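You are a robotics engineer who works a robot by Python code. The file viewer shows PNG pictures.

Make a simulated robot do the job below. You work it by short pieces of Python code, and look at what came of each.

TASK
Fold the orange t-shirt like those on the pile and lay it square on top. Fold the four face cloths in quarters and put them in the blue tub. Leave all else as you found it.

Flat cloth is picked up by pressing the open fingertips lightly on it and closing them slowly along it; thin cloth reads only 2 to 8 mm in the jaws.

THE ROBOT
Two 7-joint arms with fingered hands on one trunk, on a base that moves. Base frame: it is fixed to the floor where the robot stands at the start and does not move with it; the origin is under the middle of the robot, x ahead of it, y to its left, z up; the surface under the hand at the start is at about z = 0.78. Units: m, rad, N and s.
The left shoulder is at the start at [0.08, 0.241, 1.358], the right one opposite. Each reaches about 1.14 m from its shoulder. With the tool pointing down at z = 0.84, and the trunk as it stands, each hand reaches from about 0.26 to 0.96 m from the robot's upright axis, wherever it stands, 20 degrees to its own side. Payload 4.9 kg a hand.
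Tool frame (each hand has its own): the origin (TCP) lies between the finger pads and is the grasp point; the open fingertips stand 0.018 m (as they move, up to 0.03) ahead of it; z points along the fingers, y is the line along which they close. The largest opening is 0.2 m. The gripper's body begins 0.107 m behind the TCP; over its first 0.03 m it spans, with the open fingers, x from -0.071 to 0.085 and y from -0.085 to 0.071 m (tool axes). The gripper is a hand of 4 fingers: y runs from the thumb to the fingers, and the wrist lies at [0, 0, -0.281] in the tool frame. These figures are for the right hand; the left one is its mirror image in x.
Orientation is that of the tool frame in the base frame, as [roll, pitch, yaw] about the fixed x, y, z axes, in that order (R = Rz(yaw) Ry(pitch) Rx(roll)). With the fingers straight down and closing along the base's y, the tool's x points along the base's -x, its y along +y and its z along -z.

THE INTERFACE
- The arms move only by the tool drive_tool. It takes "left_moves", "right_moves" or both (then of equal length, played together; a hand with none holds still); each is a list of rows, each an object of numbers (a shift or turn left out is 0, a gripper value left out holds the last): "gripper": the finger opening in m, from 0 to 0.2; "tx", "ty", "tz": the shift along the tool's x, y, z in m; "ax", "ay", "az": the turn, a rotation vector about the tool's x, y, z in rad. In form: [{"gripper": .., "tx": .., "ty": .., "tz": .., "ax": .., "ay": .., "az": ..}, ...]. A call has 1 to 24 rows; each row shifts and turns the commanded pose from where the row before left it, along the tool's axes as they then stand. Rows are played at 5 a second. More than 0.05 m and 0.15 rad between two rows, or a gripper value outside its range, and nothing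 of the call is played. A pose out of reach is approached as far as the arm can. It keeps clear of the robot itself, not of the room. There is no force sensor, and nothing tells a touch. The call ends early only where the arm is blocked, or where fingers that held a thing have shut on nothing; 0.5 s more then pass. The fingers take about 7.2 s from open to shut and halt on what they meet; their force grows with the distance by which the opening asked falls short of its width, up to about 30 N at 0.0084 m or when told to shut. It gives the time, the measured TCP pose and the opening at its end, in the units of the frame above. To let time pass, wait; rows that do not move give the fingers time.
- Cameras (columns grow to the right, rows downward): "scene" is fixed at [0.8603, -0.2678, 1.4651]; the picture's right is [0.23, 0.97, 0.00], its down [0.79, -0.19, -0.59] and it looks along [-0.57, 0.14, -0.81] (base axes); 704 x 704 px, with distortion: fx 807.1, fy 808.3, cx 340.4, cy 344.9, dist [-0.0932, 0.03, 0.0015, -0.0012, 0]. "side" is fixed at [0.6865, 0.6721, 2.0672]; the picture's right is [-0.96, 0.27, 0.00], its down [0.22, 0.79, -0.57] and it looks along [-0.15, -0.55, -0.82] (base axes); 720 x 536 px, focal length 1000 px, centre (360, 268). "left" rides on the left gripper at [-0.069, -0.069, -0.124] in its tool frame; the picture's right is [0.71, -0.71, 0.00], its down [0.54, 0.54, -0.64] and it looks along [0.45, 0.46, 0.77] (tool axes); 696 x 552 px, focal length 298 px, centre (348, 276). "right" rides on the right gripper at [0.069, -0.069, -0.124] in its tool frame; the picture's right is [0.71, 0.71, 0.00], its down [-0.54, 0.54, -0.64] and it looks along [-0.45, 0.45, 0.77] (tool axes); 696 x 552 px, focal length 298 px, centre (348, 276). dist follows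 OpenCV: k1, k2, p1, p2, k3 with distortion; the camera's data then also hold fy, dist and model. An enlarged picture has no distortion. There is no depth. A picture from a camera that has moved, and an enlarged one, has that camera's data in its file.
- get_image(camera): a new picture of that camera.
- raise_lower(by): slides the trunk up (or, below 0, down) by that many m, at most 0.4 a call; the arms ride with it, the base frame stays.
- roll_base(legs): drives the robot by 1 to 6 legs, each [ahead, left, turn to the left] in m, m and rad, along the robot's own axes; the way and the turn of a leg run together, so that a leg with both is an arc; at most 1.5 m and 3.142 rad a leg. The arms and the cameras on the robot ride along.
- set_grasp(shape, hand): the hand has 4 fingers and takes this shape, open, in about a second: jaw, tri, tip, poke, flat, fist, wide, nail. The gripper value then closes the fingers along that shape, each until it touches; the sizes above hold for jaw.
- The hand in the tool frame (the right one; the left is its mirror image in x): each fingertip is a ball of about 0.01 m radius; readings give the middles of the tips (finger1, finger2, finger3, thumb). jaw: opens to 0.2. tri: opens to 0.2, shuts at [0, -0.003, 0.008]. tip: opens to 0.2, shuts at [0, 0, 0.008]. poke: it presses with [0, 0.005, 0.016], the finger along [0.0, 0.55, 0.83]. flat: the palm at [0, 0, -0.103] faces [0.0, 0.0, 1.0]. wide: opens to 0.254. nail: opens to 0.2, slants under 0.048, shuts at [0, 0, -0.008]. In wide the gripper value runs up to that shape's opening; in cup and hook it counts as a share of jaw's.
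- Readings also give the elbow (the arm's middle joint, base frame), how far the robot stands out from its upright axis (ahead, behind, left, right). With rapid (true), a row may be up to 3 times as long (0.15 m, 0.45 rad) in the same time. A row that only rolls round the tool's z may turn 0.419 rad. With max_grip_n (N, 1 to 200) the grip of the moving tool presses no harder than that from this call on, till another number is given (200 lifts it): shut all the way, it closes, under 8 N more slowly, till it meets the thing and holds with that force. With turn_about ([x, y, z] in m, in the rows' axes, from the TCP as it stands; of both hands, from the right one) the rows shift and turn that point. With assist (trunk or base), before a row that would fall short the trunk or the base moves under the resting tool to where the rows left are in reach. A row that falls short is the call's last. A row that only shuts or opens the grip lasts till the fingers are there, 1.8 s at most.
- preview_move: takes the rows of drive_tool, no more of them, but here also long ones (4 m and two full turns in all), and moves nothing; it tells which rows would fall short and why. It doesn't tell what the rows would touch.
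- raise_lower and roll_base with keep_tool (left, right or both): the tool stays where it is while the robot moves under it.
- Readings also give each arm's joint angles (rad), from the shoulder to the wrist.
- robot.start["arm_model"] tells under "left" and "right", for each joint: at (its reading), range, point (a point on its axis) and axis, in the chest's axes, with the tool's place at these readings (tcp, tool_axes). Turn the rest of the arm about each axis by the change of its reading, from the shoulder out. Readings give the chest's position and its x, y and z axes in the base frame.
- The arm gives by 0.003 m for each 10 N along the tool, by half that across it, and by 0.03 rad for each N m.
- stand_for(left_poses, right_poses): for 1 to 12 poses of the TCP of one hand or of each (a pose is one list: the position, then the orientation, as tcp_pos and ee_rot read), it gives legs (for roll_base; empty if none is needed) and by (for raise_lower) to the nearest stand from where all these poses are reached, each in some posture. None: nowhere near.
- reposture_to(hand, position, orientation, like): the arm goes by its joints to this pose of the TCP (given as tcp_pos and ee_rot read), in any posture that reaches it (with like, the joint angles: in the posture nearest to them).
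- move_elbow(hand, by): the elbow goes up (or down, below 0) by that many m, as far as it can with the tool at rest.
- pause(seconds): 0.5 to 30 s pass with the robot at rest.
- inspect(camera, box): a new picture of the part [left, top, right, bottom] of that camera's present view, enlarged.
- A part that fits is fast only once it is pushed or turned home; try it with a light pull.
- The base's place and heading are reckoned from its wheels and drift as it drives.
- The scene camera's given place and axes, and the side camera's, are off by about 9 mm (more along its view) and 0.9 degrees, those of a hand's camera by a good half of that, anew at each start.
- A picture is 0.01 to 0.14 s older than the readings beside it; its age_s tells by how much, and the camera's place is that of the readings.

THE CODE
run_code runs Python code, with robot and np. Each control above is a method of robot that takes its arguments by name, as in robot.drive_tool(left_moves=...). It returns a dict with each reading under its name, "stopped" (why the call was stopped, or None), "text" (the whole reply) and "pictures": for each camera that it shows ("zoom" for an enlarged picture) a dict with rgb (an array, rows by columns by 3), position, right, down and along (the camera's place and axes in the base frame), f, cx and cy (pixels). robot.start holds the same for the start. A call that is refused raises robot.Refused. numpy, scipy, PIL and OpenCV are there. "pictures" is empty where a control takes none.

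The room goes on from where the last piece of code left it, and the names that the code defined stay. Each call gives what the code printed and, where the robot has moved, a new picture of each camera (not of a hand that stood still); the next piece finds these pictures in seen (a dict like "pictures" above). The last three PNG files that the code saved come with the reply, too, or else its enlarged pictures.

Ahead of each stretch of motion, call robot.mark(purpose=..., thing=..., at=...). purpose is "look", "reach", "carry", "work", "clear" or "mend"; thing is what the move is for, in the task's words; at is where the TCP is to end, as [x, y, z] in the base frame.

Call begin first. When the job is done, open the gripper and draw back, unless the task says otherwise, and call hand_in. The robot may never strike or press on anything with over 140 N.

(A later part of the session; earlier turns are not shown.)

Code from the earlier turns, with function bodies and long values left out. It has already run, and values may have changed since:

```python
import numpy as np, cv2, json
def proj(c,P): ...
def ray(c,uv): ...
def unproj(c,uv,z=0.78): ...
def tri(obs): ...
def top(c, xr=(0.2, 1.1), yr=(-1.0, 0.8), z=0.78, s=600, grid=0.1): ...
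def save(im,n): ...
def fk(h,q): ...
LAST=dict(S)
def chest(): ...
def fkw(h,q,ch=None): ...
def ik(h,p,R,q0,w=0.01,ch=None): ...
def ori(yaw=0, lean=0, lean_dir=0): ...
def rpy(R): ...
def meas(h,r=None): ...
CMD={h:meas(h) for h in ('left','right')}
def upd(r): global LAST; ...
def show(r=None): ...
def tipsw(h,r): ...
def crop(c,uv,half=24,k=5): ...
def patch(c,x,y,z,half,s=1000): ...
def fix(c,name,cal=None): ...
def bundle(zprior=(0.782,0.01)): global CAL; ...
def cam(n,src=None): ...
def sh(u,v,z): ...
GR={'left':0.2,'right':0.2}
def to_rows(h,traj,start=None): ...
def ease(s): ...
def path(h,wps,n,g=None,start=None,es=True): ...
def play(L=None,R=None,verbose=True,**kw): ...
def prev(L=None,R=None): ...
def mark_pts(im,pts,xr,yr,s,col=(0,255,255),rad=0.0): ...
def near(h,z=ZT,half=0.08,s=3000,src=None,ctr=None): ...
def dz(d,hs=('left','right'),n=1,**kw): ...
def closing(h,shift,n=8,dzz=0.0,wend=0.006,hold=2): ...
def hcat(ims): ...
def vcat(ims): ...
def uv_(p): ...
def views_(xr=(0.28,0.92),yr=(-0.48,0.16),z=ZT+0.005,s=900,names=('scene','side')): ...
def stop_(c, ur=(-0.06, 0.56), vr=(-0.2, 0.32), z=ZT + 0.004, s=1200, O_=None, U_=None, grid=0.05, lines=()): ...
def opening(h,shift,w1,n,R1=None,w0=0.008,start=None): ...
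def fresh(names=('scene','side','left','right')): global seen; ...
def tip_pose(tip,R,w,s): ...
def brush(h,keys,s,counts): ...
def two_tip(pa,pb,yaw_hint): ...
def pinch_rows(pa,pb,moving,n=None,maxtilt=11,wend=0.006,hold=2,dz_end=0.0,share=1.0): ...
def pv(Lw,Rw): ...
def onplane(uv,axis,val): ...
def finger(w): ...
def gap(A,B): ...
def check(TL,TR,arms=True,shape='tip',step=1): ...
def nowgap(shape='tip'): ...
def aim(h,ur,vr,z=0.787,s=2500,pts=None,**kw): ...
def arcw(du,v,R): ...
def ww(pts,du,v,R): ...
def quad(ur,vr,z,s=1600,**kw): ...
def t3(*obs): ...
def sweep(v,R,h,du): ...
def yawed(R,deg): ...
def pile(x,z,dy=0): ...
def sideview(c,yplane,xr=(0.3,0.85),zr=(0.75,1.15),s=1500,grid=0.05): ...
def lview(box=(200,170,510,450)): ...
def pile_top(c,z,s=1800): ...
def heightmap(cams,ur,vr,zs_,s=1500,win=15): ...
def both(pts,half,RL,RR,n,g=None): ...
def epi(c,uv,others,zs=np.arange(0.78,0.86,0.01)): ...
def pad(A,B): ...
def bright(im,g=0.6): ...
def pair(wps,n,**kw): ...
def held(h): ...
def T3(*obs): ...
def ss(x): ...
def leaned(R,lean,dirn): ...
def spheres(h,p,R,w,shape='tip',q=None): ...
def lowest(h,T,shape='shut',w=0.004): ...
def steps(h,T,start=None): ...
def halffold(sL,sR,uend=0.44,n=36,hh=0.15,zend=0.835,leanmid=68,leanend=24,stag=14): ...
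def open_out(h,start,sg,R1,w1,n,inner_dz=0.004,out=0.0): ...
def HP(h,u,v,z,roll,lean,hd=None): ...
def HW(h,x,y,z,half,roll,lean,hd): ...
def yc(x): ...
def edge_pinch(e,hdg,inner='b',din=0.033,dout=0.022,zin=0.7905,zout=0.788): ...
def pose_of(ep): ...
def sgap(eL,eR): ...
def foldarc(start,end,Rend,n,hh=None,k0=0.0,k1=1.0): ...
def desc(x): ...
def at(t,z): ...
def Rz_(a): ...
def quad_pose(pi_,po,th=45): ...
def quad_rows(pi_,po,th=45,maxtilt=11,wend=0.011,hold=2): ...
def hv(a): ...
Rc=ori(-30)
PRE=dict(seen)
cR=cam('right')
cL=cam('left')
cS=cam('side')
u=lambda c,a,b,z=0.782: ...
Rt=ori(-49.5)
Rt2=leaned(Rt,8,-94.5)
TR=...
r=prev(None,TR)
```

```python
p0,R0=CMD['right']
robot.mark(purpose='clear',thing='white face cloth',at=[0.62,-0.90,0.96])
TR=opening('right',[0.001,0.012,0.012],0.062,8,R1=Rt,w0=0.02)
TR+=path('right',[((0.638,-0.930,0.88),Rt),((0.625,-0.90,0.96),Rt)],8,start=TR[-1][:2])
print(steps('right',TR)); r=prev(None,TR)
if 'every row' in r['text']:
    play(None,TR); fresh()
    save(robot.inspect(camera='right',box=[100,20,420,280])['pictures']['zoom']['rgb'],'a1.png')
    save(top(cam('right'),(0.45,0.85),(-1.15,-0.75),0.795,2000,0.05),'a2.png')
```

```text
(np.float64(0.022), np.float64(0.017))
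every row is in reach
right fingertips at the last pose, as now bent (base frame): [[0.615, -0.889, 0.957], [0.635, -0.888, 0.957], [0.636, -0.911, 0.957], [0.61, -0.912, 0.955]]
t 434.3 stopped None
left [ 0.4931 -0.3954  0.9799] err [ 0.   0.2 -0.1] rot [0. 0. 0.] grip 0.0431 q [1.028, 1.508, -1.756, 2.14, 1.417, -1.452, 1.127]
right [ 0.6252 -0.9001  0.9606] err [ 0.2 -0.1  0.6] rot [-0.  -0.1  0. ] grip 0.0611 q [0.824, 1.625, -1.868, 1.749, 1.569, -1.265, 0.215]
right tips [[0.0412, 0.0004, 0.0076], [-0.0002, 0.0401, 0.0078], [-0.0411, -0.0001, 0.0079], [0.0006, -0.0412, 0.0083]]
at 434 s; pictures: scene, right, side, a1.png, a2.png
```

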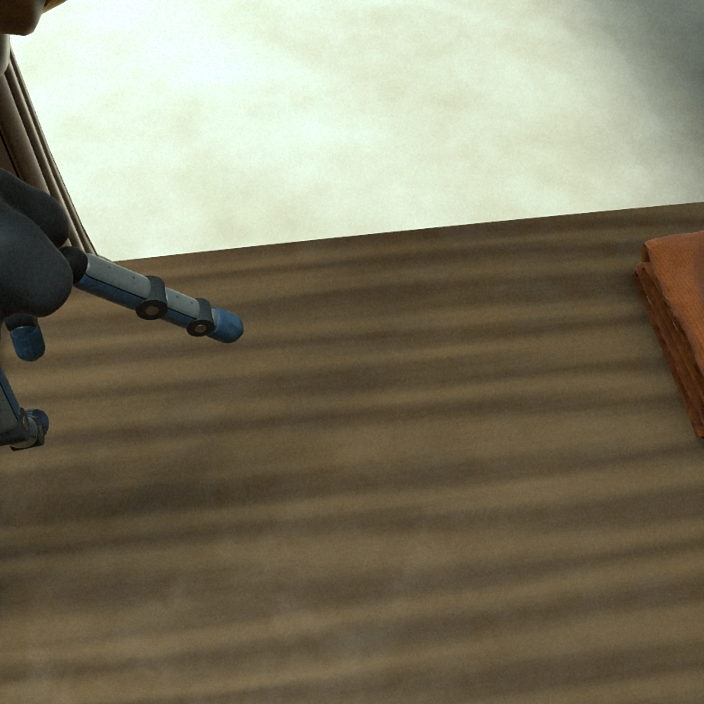

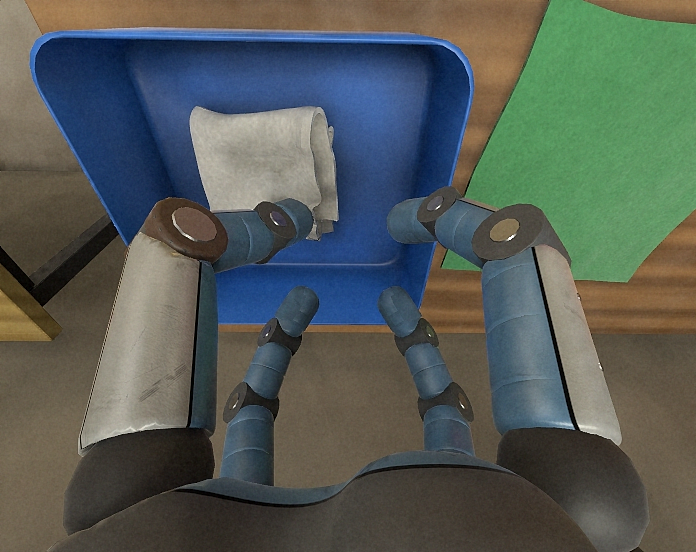

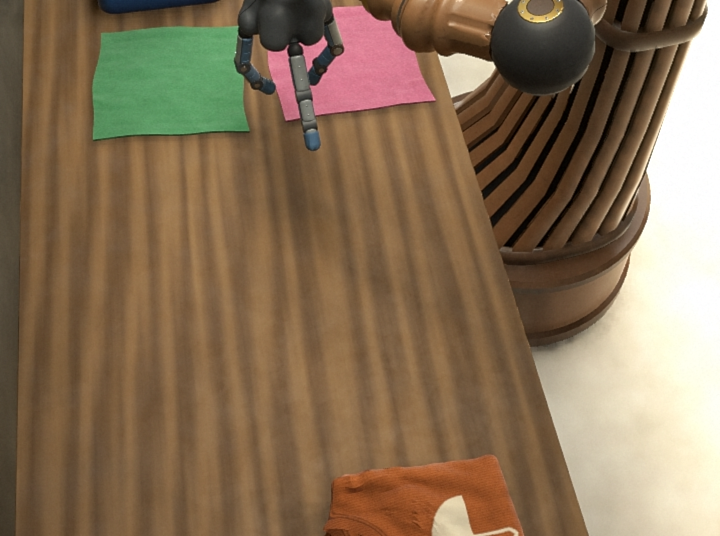

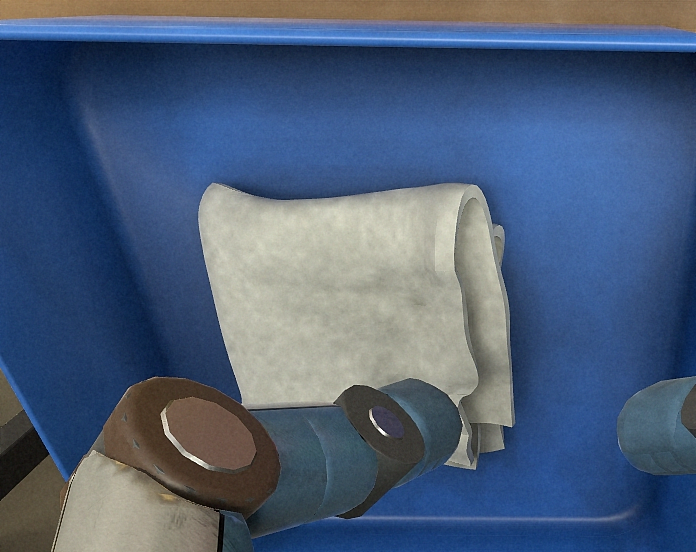

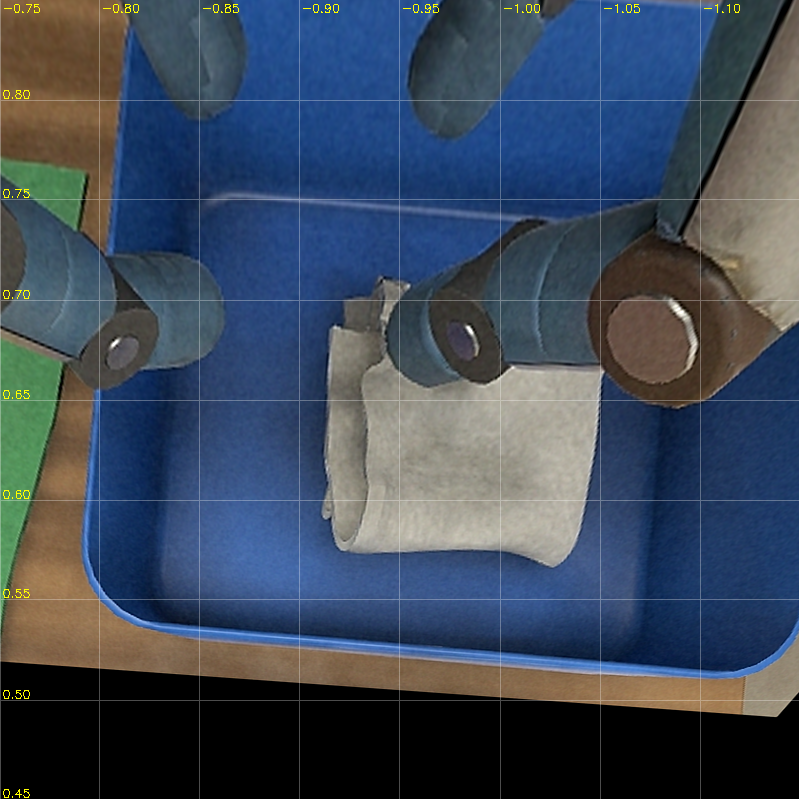

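```python
save(hcat([top(cam(n),(0.45,0.88),(-0.86,-0.42),0.783,1150,0.05) for n in ('side','right','left')]),'a1.png')
```

```text
at 434 s; pictures: a1.png
```

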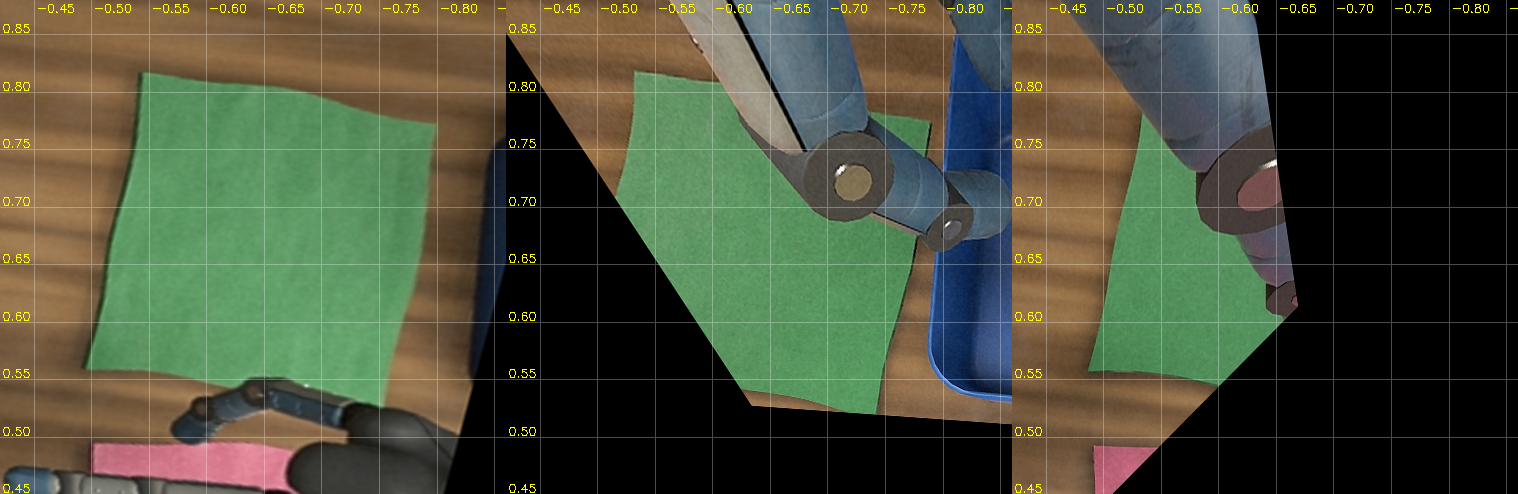

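```python
TUB=dict(c=np.array([0.637,-0.957]),yaw=-4.5,hx=0.113,hy=0.131,top=0.882)
def tubgap(h,T,w=None):
    w=GR[h] if w is None else w; out=[]; A=np.stack([hv(TUB['yaw']),hv(TUB['yaw']+90)])
    for p,R,g in T:
        if g is not None: w=g
        S_=spheres(h,p,R,max(w,0.011),'jaw'); q=np.abs((S_[:,:2]-TUB['c'])@A.T)-[TUB['hx']-0.02,TUB['hy']-0.02]
        sd=np.linalg.norm(np.maximum(q,0),axis=1)+np.minimum(q.max(1),0)-0.02
        dist=np.hypot(np.maximum(np.abs(sd+0.002)-0.004,0),np.maximum(S_[:,2]-TUB['top'],0))-S_[:,3]; out.append(int(round(dist.min()*1000)))
    return out
def un(v): v=np.array(v,float); return v/np.linalg.norm(v)
def hdg(v): return np.degrees(np.arctan2(v[1],v[0]))
def yaw_of(R): return hdg(R[:2,1])-90
def th_for(pi_,po,yaw):
    vy=hdg(np.array(po)-pi_)-90; return min((45,135,-45,-135),key=lambda t:abs((vy-t-yaw+180)%360-180))
def quad_rows(pi_,po,th=45,maxtilt=11,wend=0.011,hold=2,lat=None):
    pi_=np.array(pi_,float); po=np.array(po,float); dd=po-pi_; dh=np.linalg.norm(dd[:2]); e=np.r_[dd[:2]/dh,0]; D0=np.linalg.norm(dd)
    w0=quad_pose(pi_,po,th)[2]; n=int(np.ceil(w0/0.0055)); out=[]
    for i in range(1,n+1):
        w=w0*(1-i/n); D=(max(w,wend)+0.02)/np.sqrt(2); m=D*np.sin(np.radians(maxtilt)); dz=np.clip(dd[2],-m,m); h=np.sqrt(D*D-dz*dz)
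        sh_=np.zeros(3) if lat is None else np.r_[np.array(lat)*(D0-D)/2,0]
        b_=pi_+e*h+sh_; b_[2]=po[2]; a_=pi_+sh_; a_[2]=po[2]-dz
        p,R,_=quad_pose(a_,b_,th); out.append((p,R,w))
    return out+[out[-1]]*hold
def corner_grip(N,M,d,yaw,din=0.035,dout=0.016,off=0.034,de=0.0):
    l=un(np.array(M)-N); l=un(l-d*(l@d)); e=np.array(N)+off*l+de*d
    pi_=np.r_[e+din*d,0.7905]; po=np.r_[e-dout*d,0.788]; th=th_for(pi_,po,yaw)
    return dict(pi=pi_,po=po,th=th,l=l,pose=quad_pose(pi_,po,th),rows=quad_rows(pi_,po,th,lat=l))
NL,NR,FL,FR=map(np.array,[(0.557,-0.486),(0.515,-0.740),(0.817,-0.533),(0.773,-0.790)])
d=un(FL-NL+FR-NR); print(hdg(d))
gL=corner_grip(NL,NR,d,214,de=0.003); gR=corner_grip(NR,NL,d,-56,de=0.002)
for g_ in (gL,gR): print(g_['pose'][0].round(4),yaw_of(g_['pose'][1]),g_['pose'][2],g_['rows'][-1][0].round(4),len(g_['rows']))
pL,RL,w=gL['pose']; pR,RR,_=gR['pose']
GRs=dict(GR); GR['left']=0.2
n=28
TL=path('left',[(pL+[-0.01,0.04,0.09],ori(230)),(pL+[0,0,0.03],RL)],n,g=w)
TR=path('right',[((0.585,-0.80,0.955),ori(-53)),(pR+[0.002,-0.01,0.08],RR),(pR+[0,0,0.03],RR)],n,g=w)
print(steps('left',TL),steps('right',TR)); check(TL,TR,shape='jaw',step=3); print(tubgap('right',TR))
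check(gL['rows'],gR['rows'],shape='jaw',step=3); GR.update(GRs)
r=prev(TL,TR)
```

```text
-10.606298060051847
[ 0.5626 -0.5216  0.7972] -145.64067608605896 0.05221149492982402 [ 0.5738 -0.5386  0.7972] 12
[ 0.5322 -0.7086  0.7972] -55.57192003404468 0.05221149492982402 [ 0.5487 -0.6969  0.7972] 12
(np.float64(0.01), np.float64(0.046)) (np.float64(0.015), np.float64(0.007))
gaps mm [326, 304, 270, 229, 185, 142, 106, 77, 58, 48] q {'left': array([ 0.6627,  1.3653, -1.9509,  1.8033,  1.2239, -1.236 ,  0.2666]), 'right': array([ 0.5208,  1.4361, -2.021 ,  1.8409,  1.2499, -1.1813,  0.8295])}
[69, 67, 64, 61, 60, 59, 58, 58, 60, 57, 55, 53, 51, 47, 44, 43, 43, 45, 46, 46, 46, 45, 43, 41, 40, 39, 40, 40]
gaps mm [44, 33, 22, 18, 18] q {'left': array([ 0.6226,  1.3433, -2.0007,  1.7698,  1.1324, -1.1577,  0.3233]), 'right': array([ 0.5064,  1.3334, -1.9971,  1.7851,  1.1065, -1.223 ,  0.8384])}
every row is in reach
left fingertips at the last pose, as now bent (base frame): [[0.442, -0.604, 0.835], [0.582, -0.548, 0.82], [0.683, -0.439, 0.846], [0.545, -0.496, 0.818]]
right fingertips at the last pose, as now bent (base frame): [[0.509, -0.674, 0.818], [0.566, -0.685, 0.821], [0.556, -0.742, 0.821], [0.499, -0.731, 0.818]]
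at 434 s; pictures: scene, side
```

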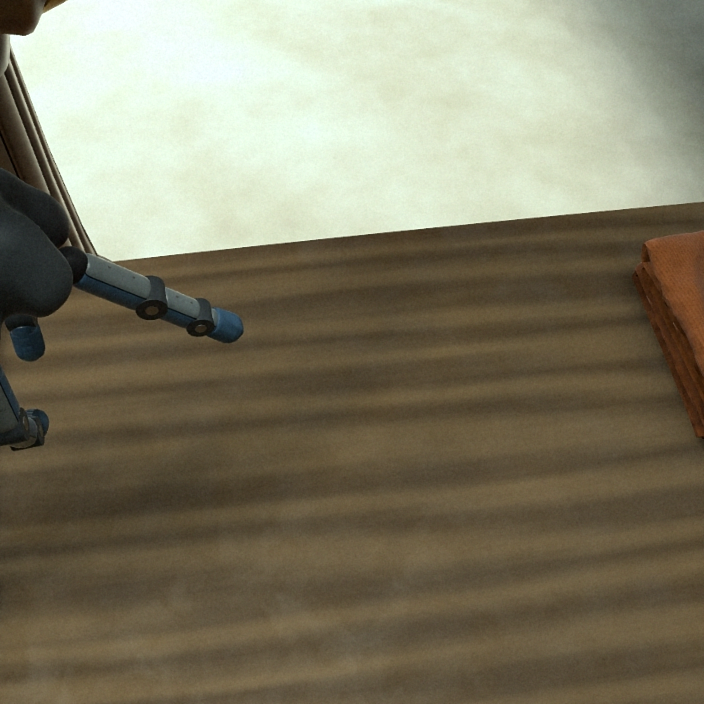

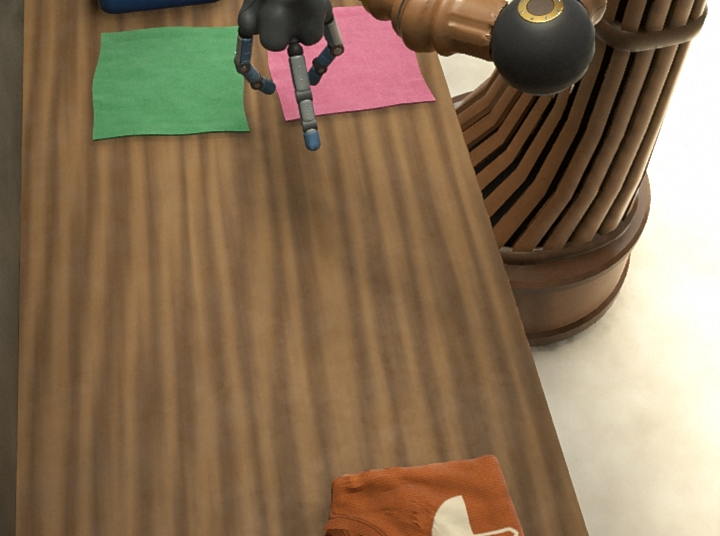

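```python
robot.mark(purpose='reach',thing='green face cloth',at=pL.round(3).tolist())
upd(robot.set_grasp(shape='jaw',hand='left')); GR['left']=0.2
play(TL,TR); fresh()
def tipview(h,z=0.783,half=0.08,s=3000):
    p=CMD[h][0]; xr=(p[0]-half,p[0]+half); yr=(p[1]-half,p[1]+half)
    return mark_pts(top(cam(h),xr,yr,z,s,0.05),tipsw(h,LAST),xr,yr,s,rad=0.01)
save(hcat([tipview('left'),tipview('right')]),'a1.png')
A_=path('left',[(pL,RL)],3)+gL['rows']; B_=path('right',[(pR,RR)],3)+gR['rows']; r=prev(A_,B_)
```

```text
t 442.1 stopped None
left [ 0.5634 -0.5213  0.8271] err [ 0.8  0.3 -0.1] rot [ 0.  -0.2  0.2] grip 0.0521 q [0.67, 1.36, -1.953, 1.808, 1.211, -1.234, 0.271]
right [ 0.5321 -0.7084  0.8271] err [-0.1  0.2 -0.1] rot [-0.1 -0.1  0.1] grip 0.0518 q [0.513, 1.438, -2.03, 1.841, 1.246, -1.176, 0.838]
left tips [[-0.0311, 0.0001, 0.0067], [-0.0007, 0.0314, 0.0069], [0.0314, 0.0002, 0.0072], [0.0004, -0.0344, 0.0067]]
right tips [[0.0367, -0.0003, 0.0084], [0.0002, 0.0359, 0.0081], [-0.0358, 0.0002, 0.0082], [-0.0001, -0.0349, 0.0067]]
every row is in reach
left fingertips at the last pose, as now bent (base frame): [[0.55, -0.556, 0.788], [0.593, -0.564, 0.793], [0.601, -0.521, 0.793], [0.556, -0.51, 0.787]]
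right fingertips at the last pose, as now bent (base frame): [[0.53, -0.667, 0.786], [0.579, -0.676, 0.792], [0.569, -0.725, 0.792], [0.521, -0.716, 0.786]]
at 442 s; pictures: scene, right, left, side, a1.png
```

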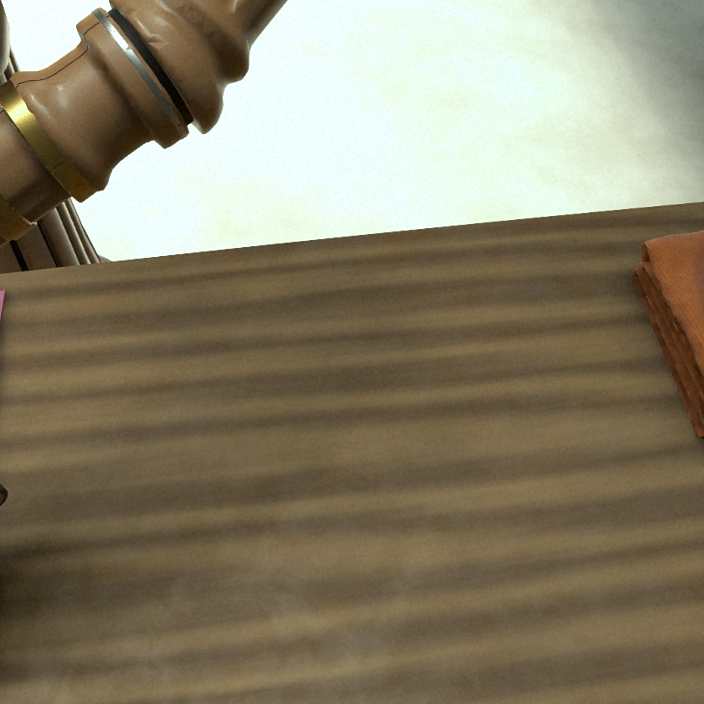

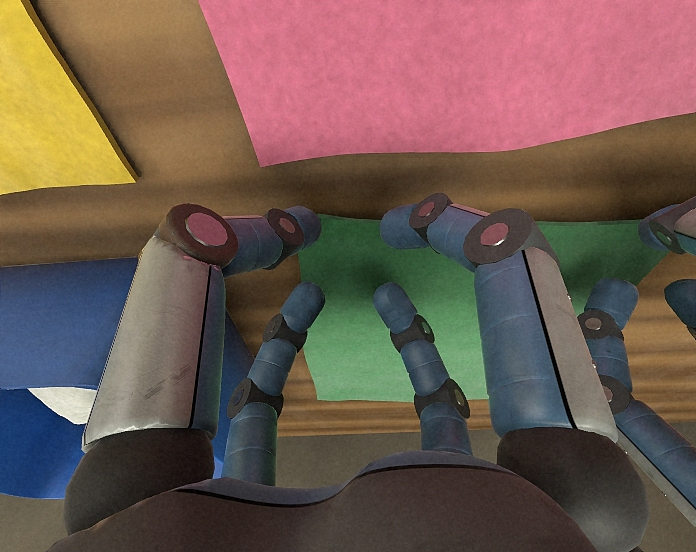

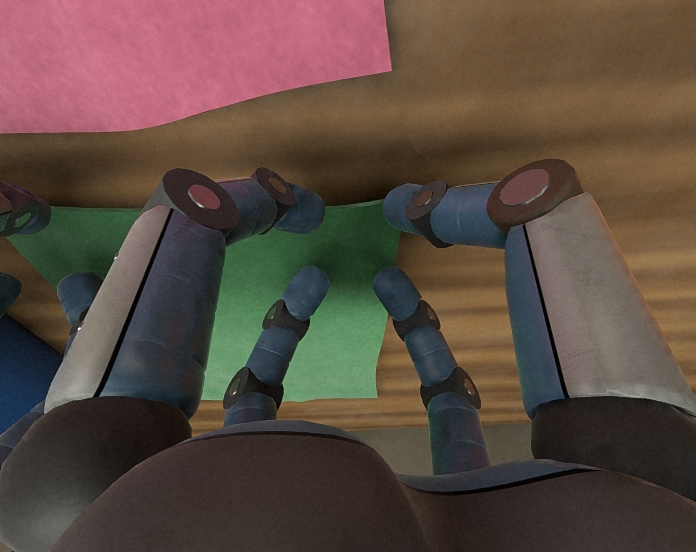

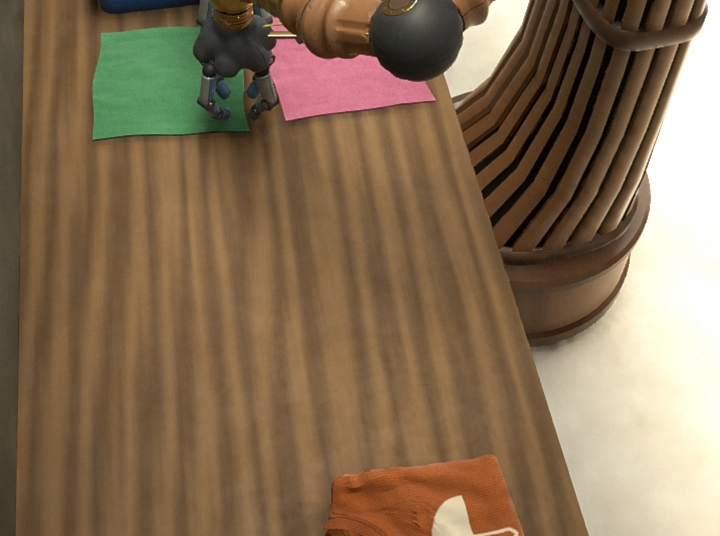

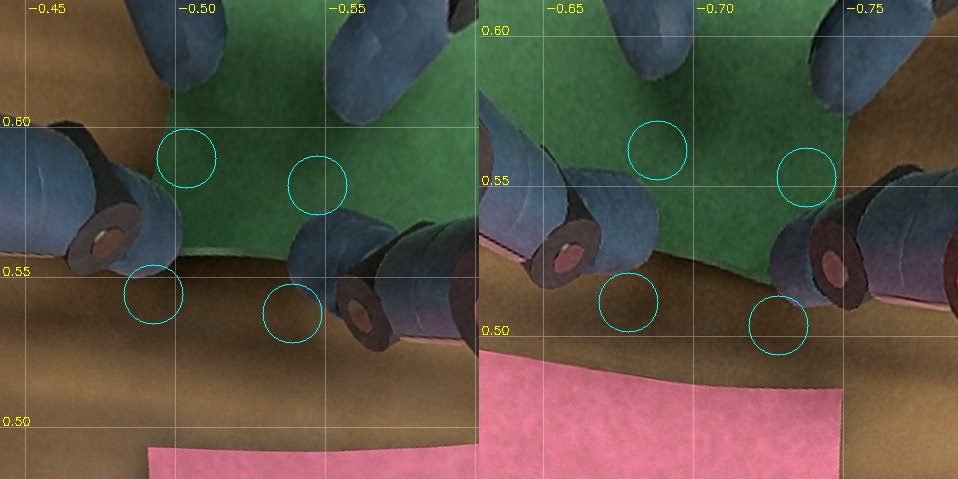

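```python
gL=corner_grip(NL,NR,d,214,de=0.007); gR=corner_grip(NR,NL,d,-56,de=0.003)
A_=path('left',[gL['pose'][:2]],3)+gL['rows']; B_=path('right',[gR['pose'][:2]],3)+gR['rows']
play(A_,B_); fresh()
save(hcat([robot.inspect(camera=h,box=[220,150,480,360])['pictures']['zoom']['rgb'] for h in ('left','right')]),'a1.png')
save(hcat([top(cam(n),(0.45,0.88),(-0.86,-0.42),0.783,1150,0.05) for n in ('side','right','left')]),'a2.png')
```

```text
t 445.9 stopped None
left [ 0.5781 -0.539   0.7983] err [0.4 0.3 1.1] rot [-0.1  0.1  0.1] grip 0.0279 q [0.634, 1.318, -1.979, 1.759, 1.119, -1.178, 0.304]
right [ 0.5498 -0.6969  0.7986] err [0.1 0.2 1.4] rot [-0.1  0.4  0.2] grip 0.022 q [0.466, 1.401, -2.058, 1.778, 1.161, -1.15, 0.871]
left tips [[-0.0111, -0.0009, 0.0015], [0.0006, 0.0101, 0.001], [0.0134, 0.0004, 0.0025], [0.0002, -0.0154, 0.0037]]
right tips [[0.0095, -0.001, 0.0011], [0.0021, 0.0115, 0.003], [-0.0112, -0.0023, 0.0026], [-0.0001, -0.0111, 0.0031]]
at 446 s; pictures: scene, right, left, side, a1.png, a2.png
```

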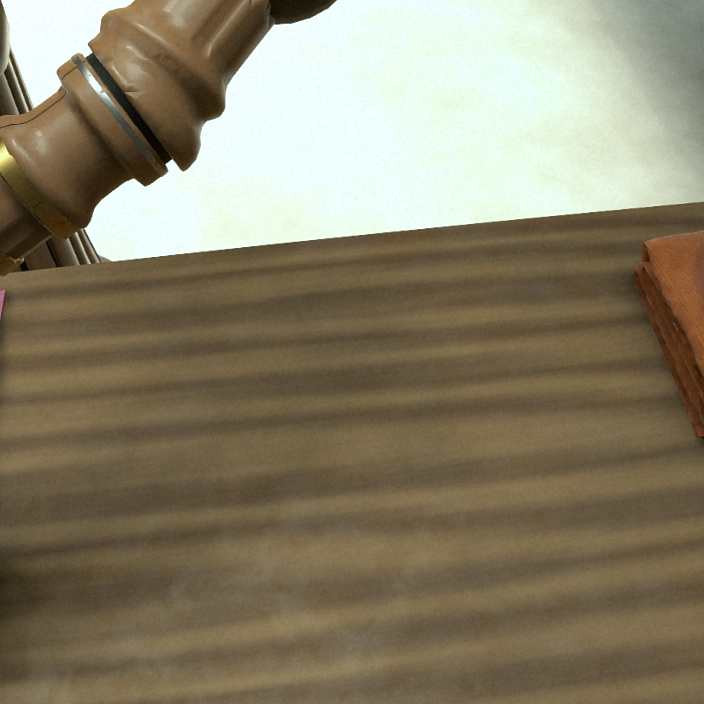

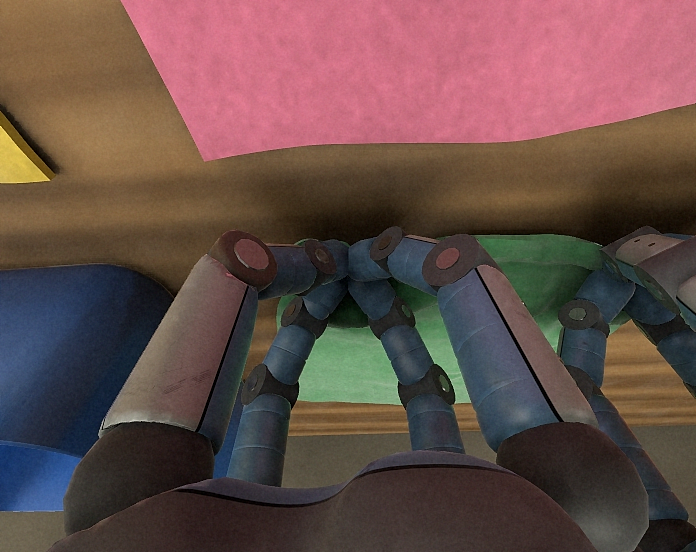

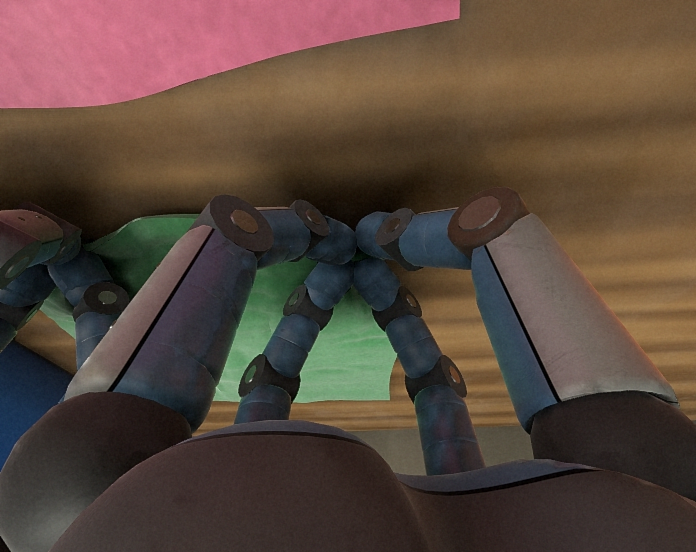

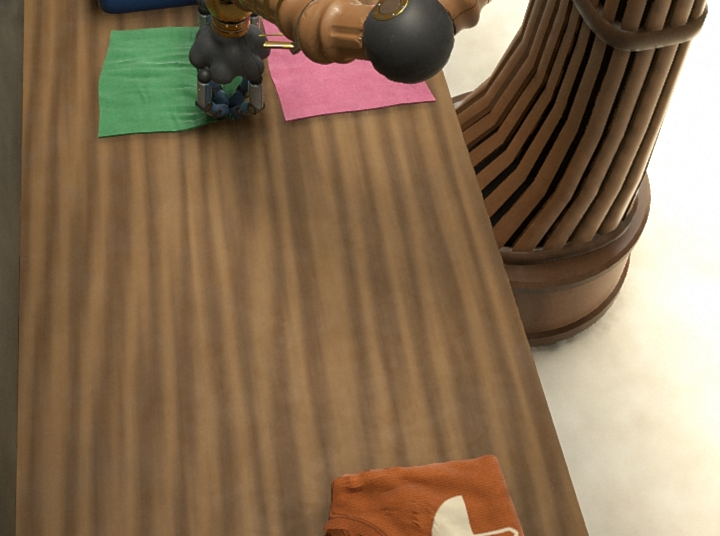

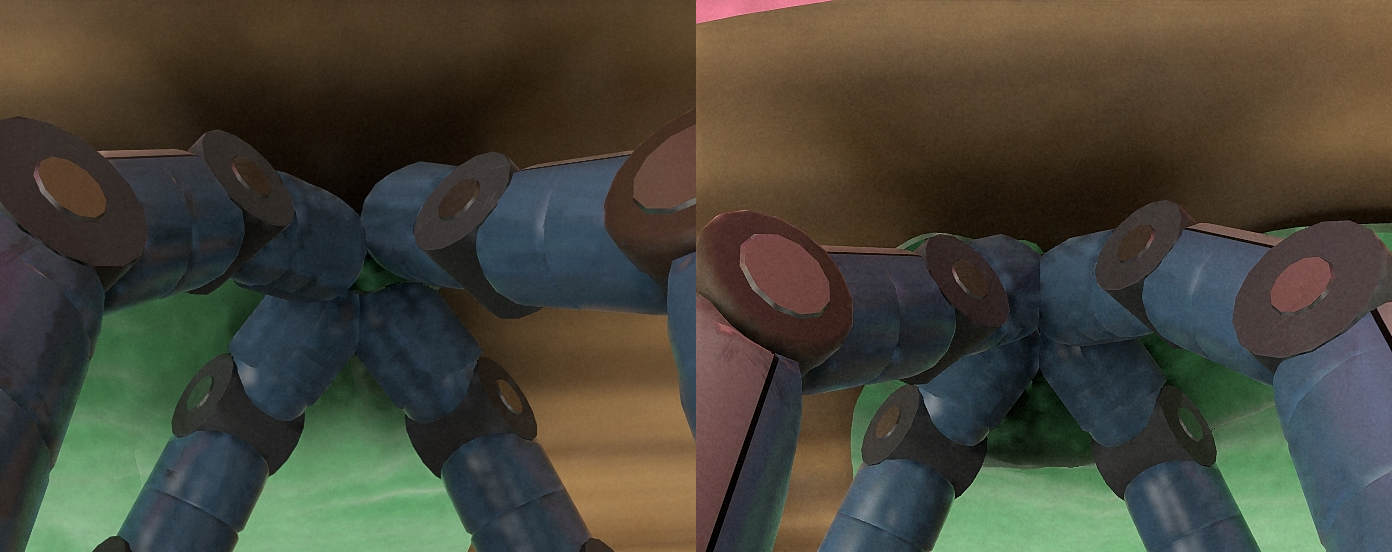

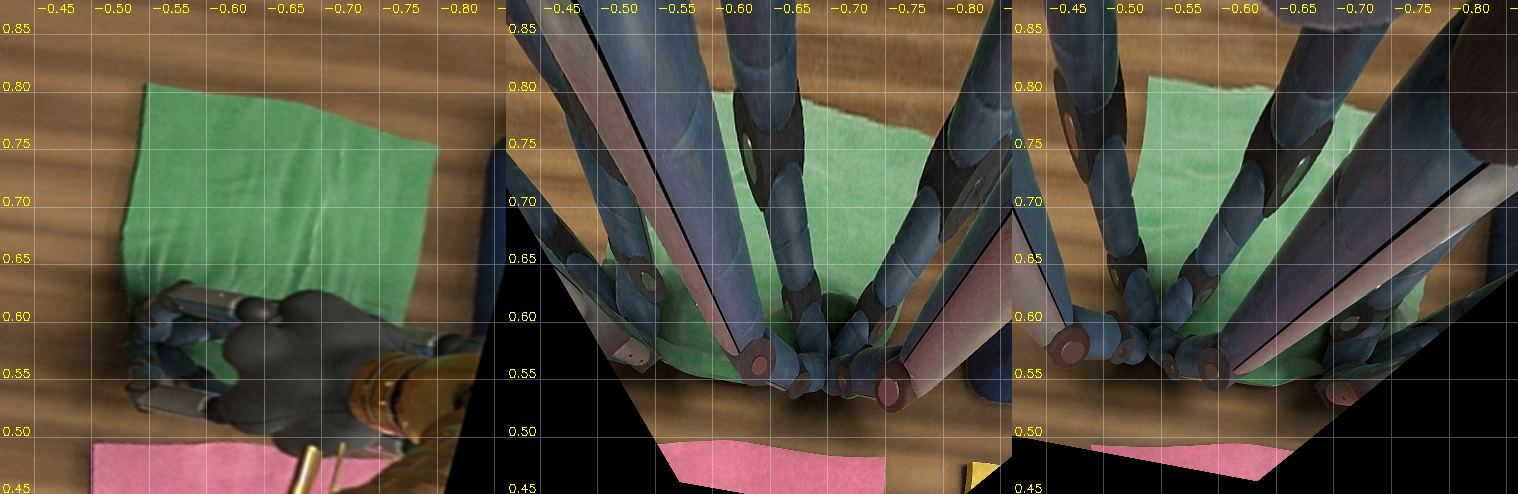

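```python
d=hv(-11.5); FL=np.array([0.808,-0.535]); FR=np.array([0.754,-0.789])
ARC={}
for h,F,fl,yw in (('left',FL,0.030,213.5),('right',FR,0.035,-56.5)):
    p0,R0=CMD[h]; s_=(F-p0[:2])@d-fl; end=np.r_[p0[:2]+s_*d,0.814]; print(h,s_,end)
    ARC[h]=foldarc((p0,R0),end,leaned(ori(yw),4,168.5),16,hh=0.085,k0=0.2,k1=0.9)
print(steps('left',ARC['left']),tubgap('right',ARC['right'])); check(ARC['left'],ARC['right'],shape='jaw',step=3); r=prev(ARC['left'],ARC['right'])
if 'every row' in r['text']:
    robot.mark(purpose='work',thing='green face cloth',at=ARC['left'][-1][0].round(3).tolist())
    play(ARC['left'][:7],ARC['right'][:7]); fresh()
    save(hcat([robot.inspect(camera=h,box=[170,100,530,400])['pictures']['zoom']['rgb'] for h in ('left','right')]),'a1.png')
    save(robot.inspect(camera='side',box=[70,0,290,160])['pictures']['zoom']['rgb'],'a2.png')
```

```text
left 0.19477726659239591 [ 0.7686 -0.5781  0.814 ]
right 0.18353283031596962 [ 0.7295 -0.7337  0.814 ]
(np.float64(0.025), np.float64(0.032)) [63, 63, 62, 63, 67, 71, 73, 72, 68, 62, 53, 46, 42, 42, 42, 42]
gaps mm [18, 18, 18, 18, 19, 19] q {'left': array([ 0.1263,  1.2885, -1.7254,  0.711 ,  1.5246, -1.3226, -0.3806]), 'right': array([ 0.301 ,  1.3366, -1.8476,  1.0182,  1.5702, -1.254 ,  0.1615])}
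every row is in reach
left fingertips at the last pose, as now bent (base frame): [[0.759, -0.583, 0.814], [0.775, -0.586, 0.813], [0.78, -0.572, 0.812], [0.76, -0.565, 0.811]]
right fingertips at the last pose, as now bent (base frame): [[0.723, -0.725, 0.813], [0.738, -0.725, 0.811], [0.734, -0.743, 0.811], [0.72, -0.739, 0.812]]
t 448.5 stopped None
left [ 0.6496 -0.5535  0.8859] err [ 0.4  0.3 -0.6] rot [-0.1 -0.2 -0.2] grip 0.0242 q [0.543, 1.415, -1.831, 1.611, 1.335, -1.274, 0.143]
right [ 0.6172 -0.7101  0.8855] err [ 0.2  0.7 -1. ] rot [-0.1 -0.   0.1] grip 0.0186 q [0.476, 1.513, -1.939, 1.682, 1.388, -1.204, 0.674]
left tips [[-0.0102, -0.0004, 0.0013], [0.0012, 0.0106, 0.0025], [0.0125, 0.0013, 0.0027], [0.0007, -0.0164, 0.0052]]
right tips [[0.0095, -0.001, 0.0011], [0.0028, 0.0087, 0.0038], [-0.0109, -0.0014, 0.0043], [-0.0005, -0.0109, 0.0035]]
at 449 s; pictures: scene, right, left, side, a1.png, a2.png
```

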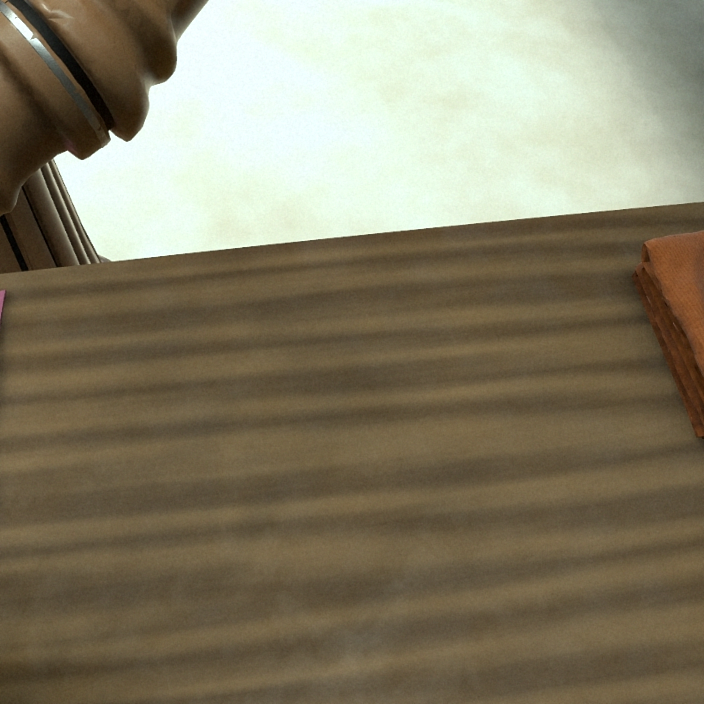

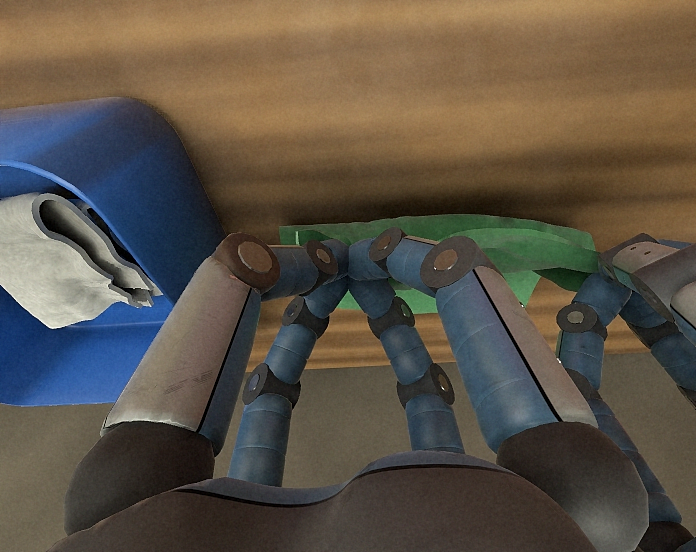

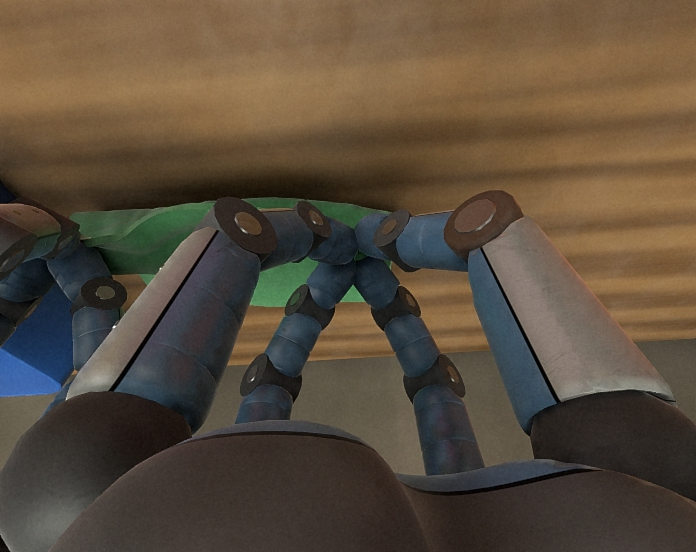

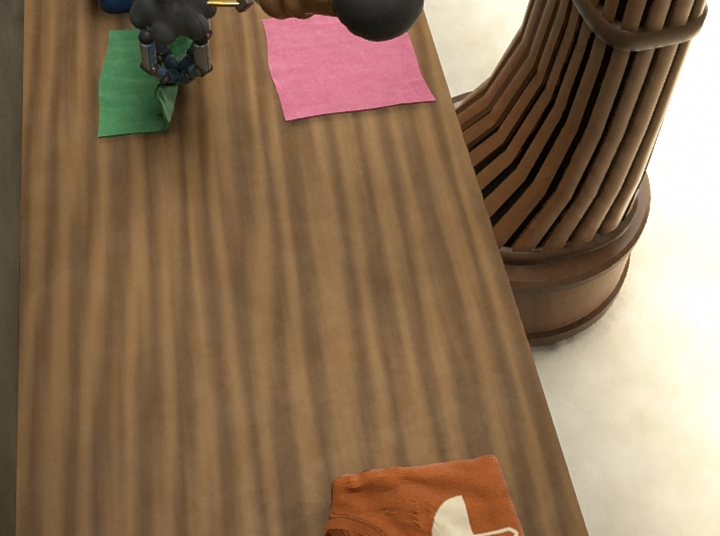

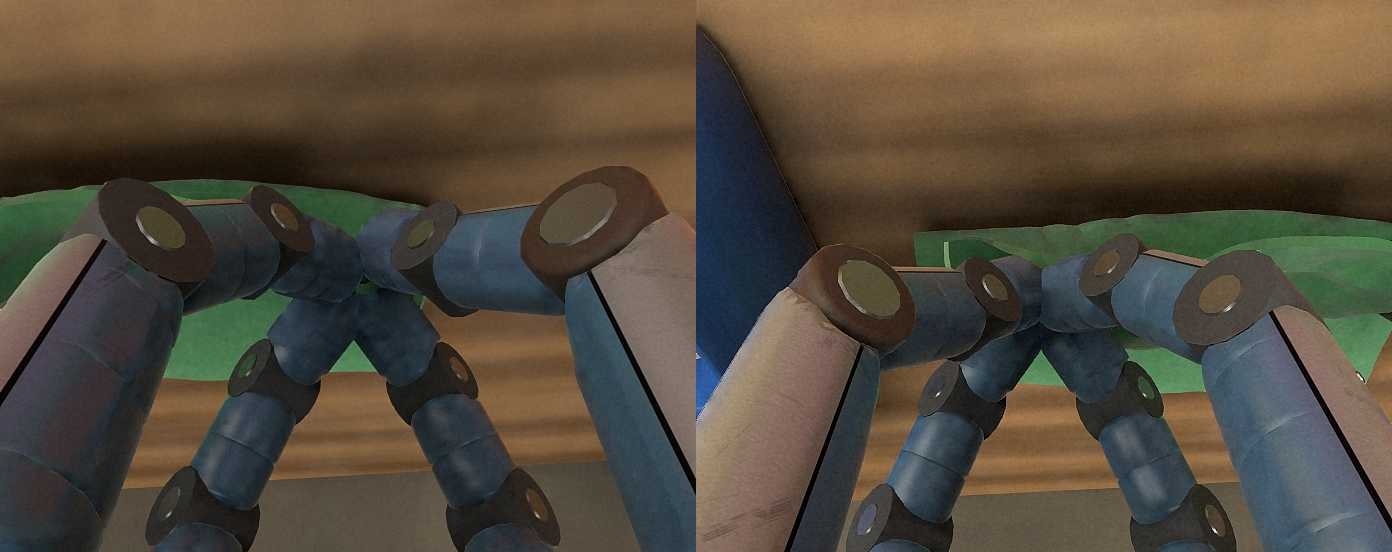

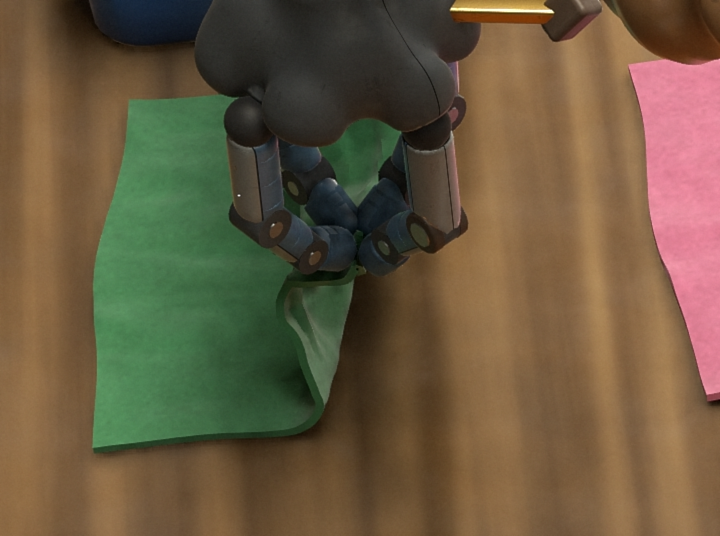

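```python
play(ARC['left'][7:],ARC['right'][7:]); fresh()
save(hcat([top(cam(n),(0.55,0.88),(-0.86,-0.45),0.788,1250,0.05) for n in ('side','right','left')]),'a1.png')
save(robot.inspect(camera='side',box=[60,0,280,160])['pictures']['zoom']['rgb'],'a2.png')
```

```text
t 451.7 stopped None
left [ 0.7689 -0.5783  0.8143] err [ 0.3 -0.2  0.3] rot [ 0.2 -0.2 -0.2] grip 0.0236 q [0.141, 1.292, -1.731, 0.745, 1.515, -1.318, -0.363]
right [ 0.7302 -0.7332  0.8136] err [ 0.7  0.5 -0.4] rot [ 0.  -0.   0.2] grip 0.0186 q [0.3, 1.346, -1.862, 1.028, 1.578, -1.244, 0.169]
left tips [[-0.0102, -0.0004, 0.0013], [-0.0002, 0.0093, 0.001], [0.0129, 0.0014, 0.0044], [0.0002, -0.0149, 0.0044]]
right tips [[0.01, -0.0011, 0.003], [0.0016, 0.0113, 0.0028], [-0.0109, -0.0014, 0.0043], [-0.0005, -0.0109, 0.0035]]
at 452 s; pictures: scene, right, left, side, a1.png, a2.png
```

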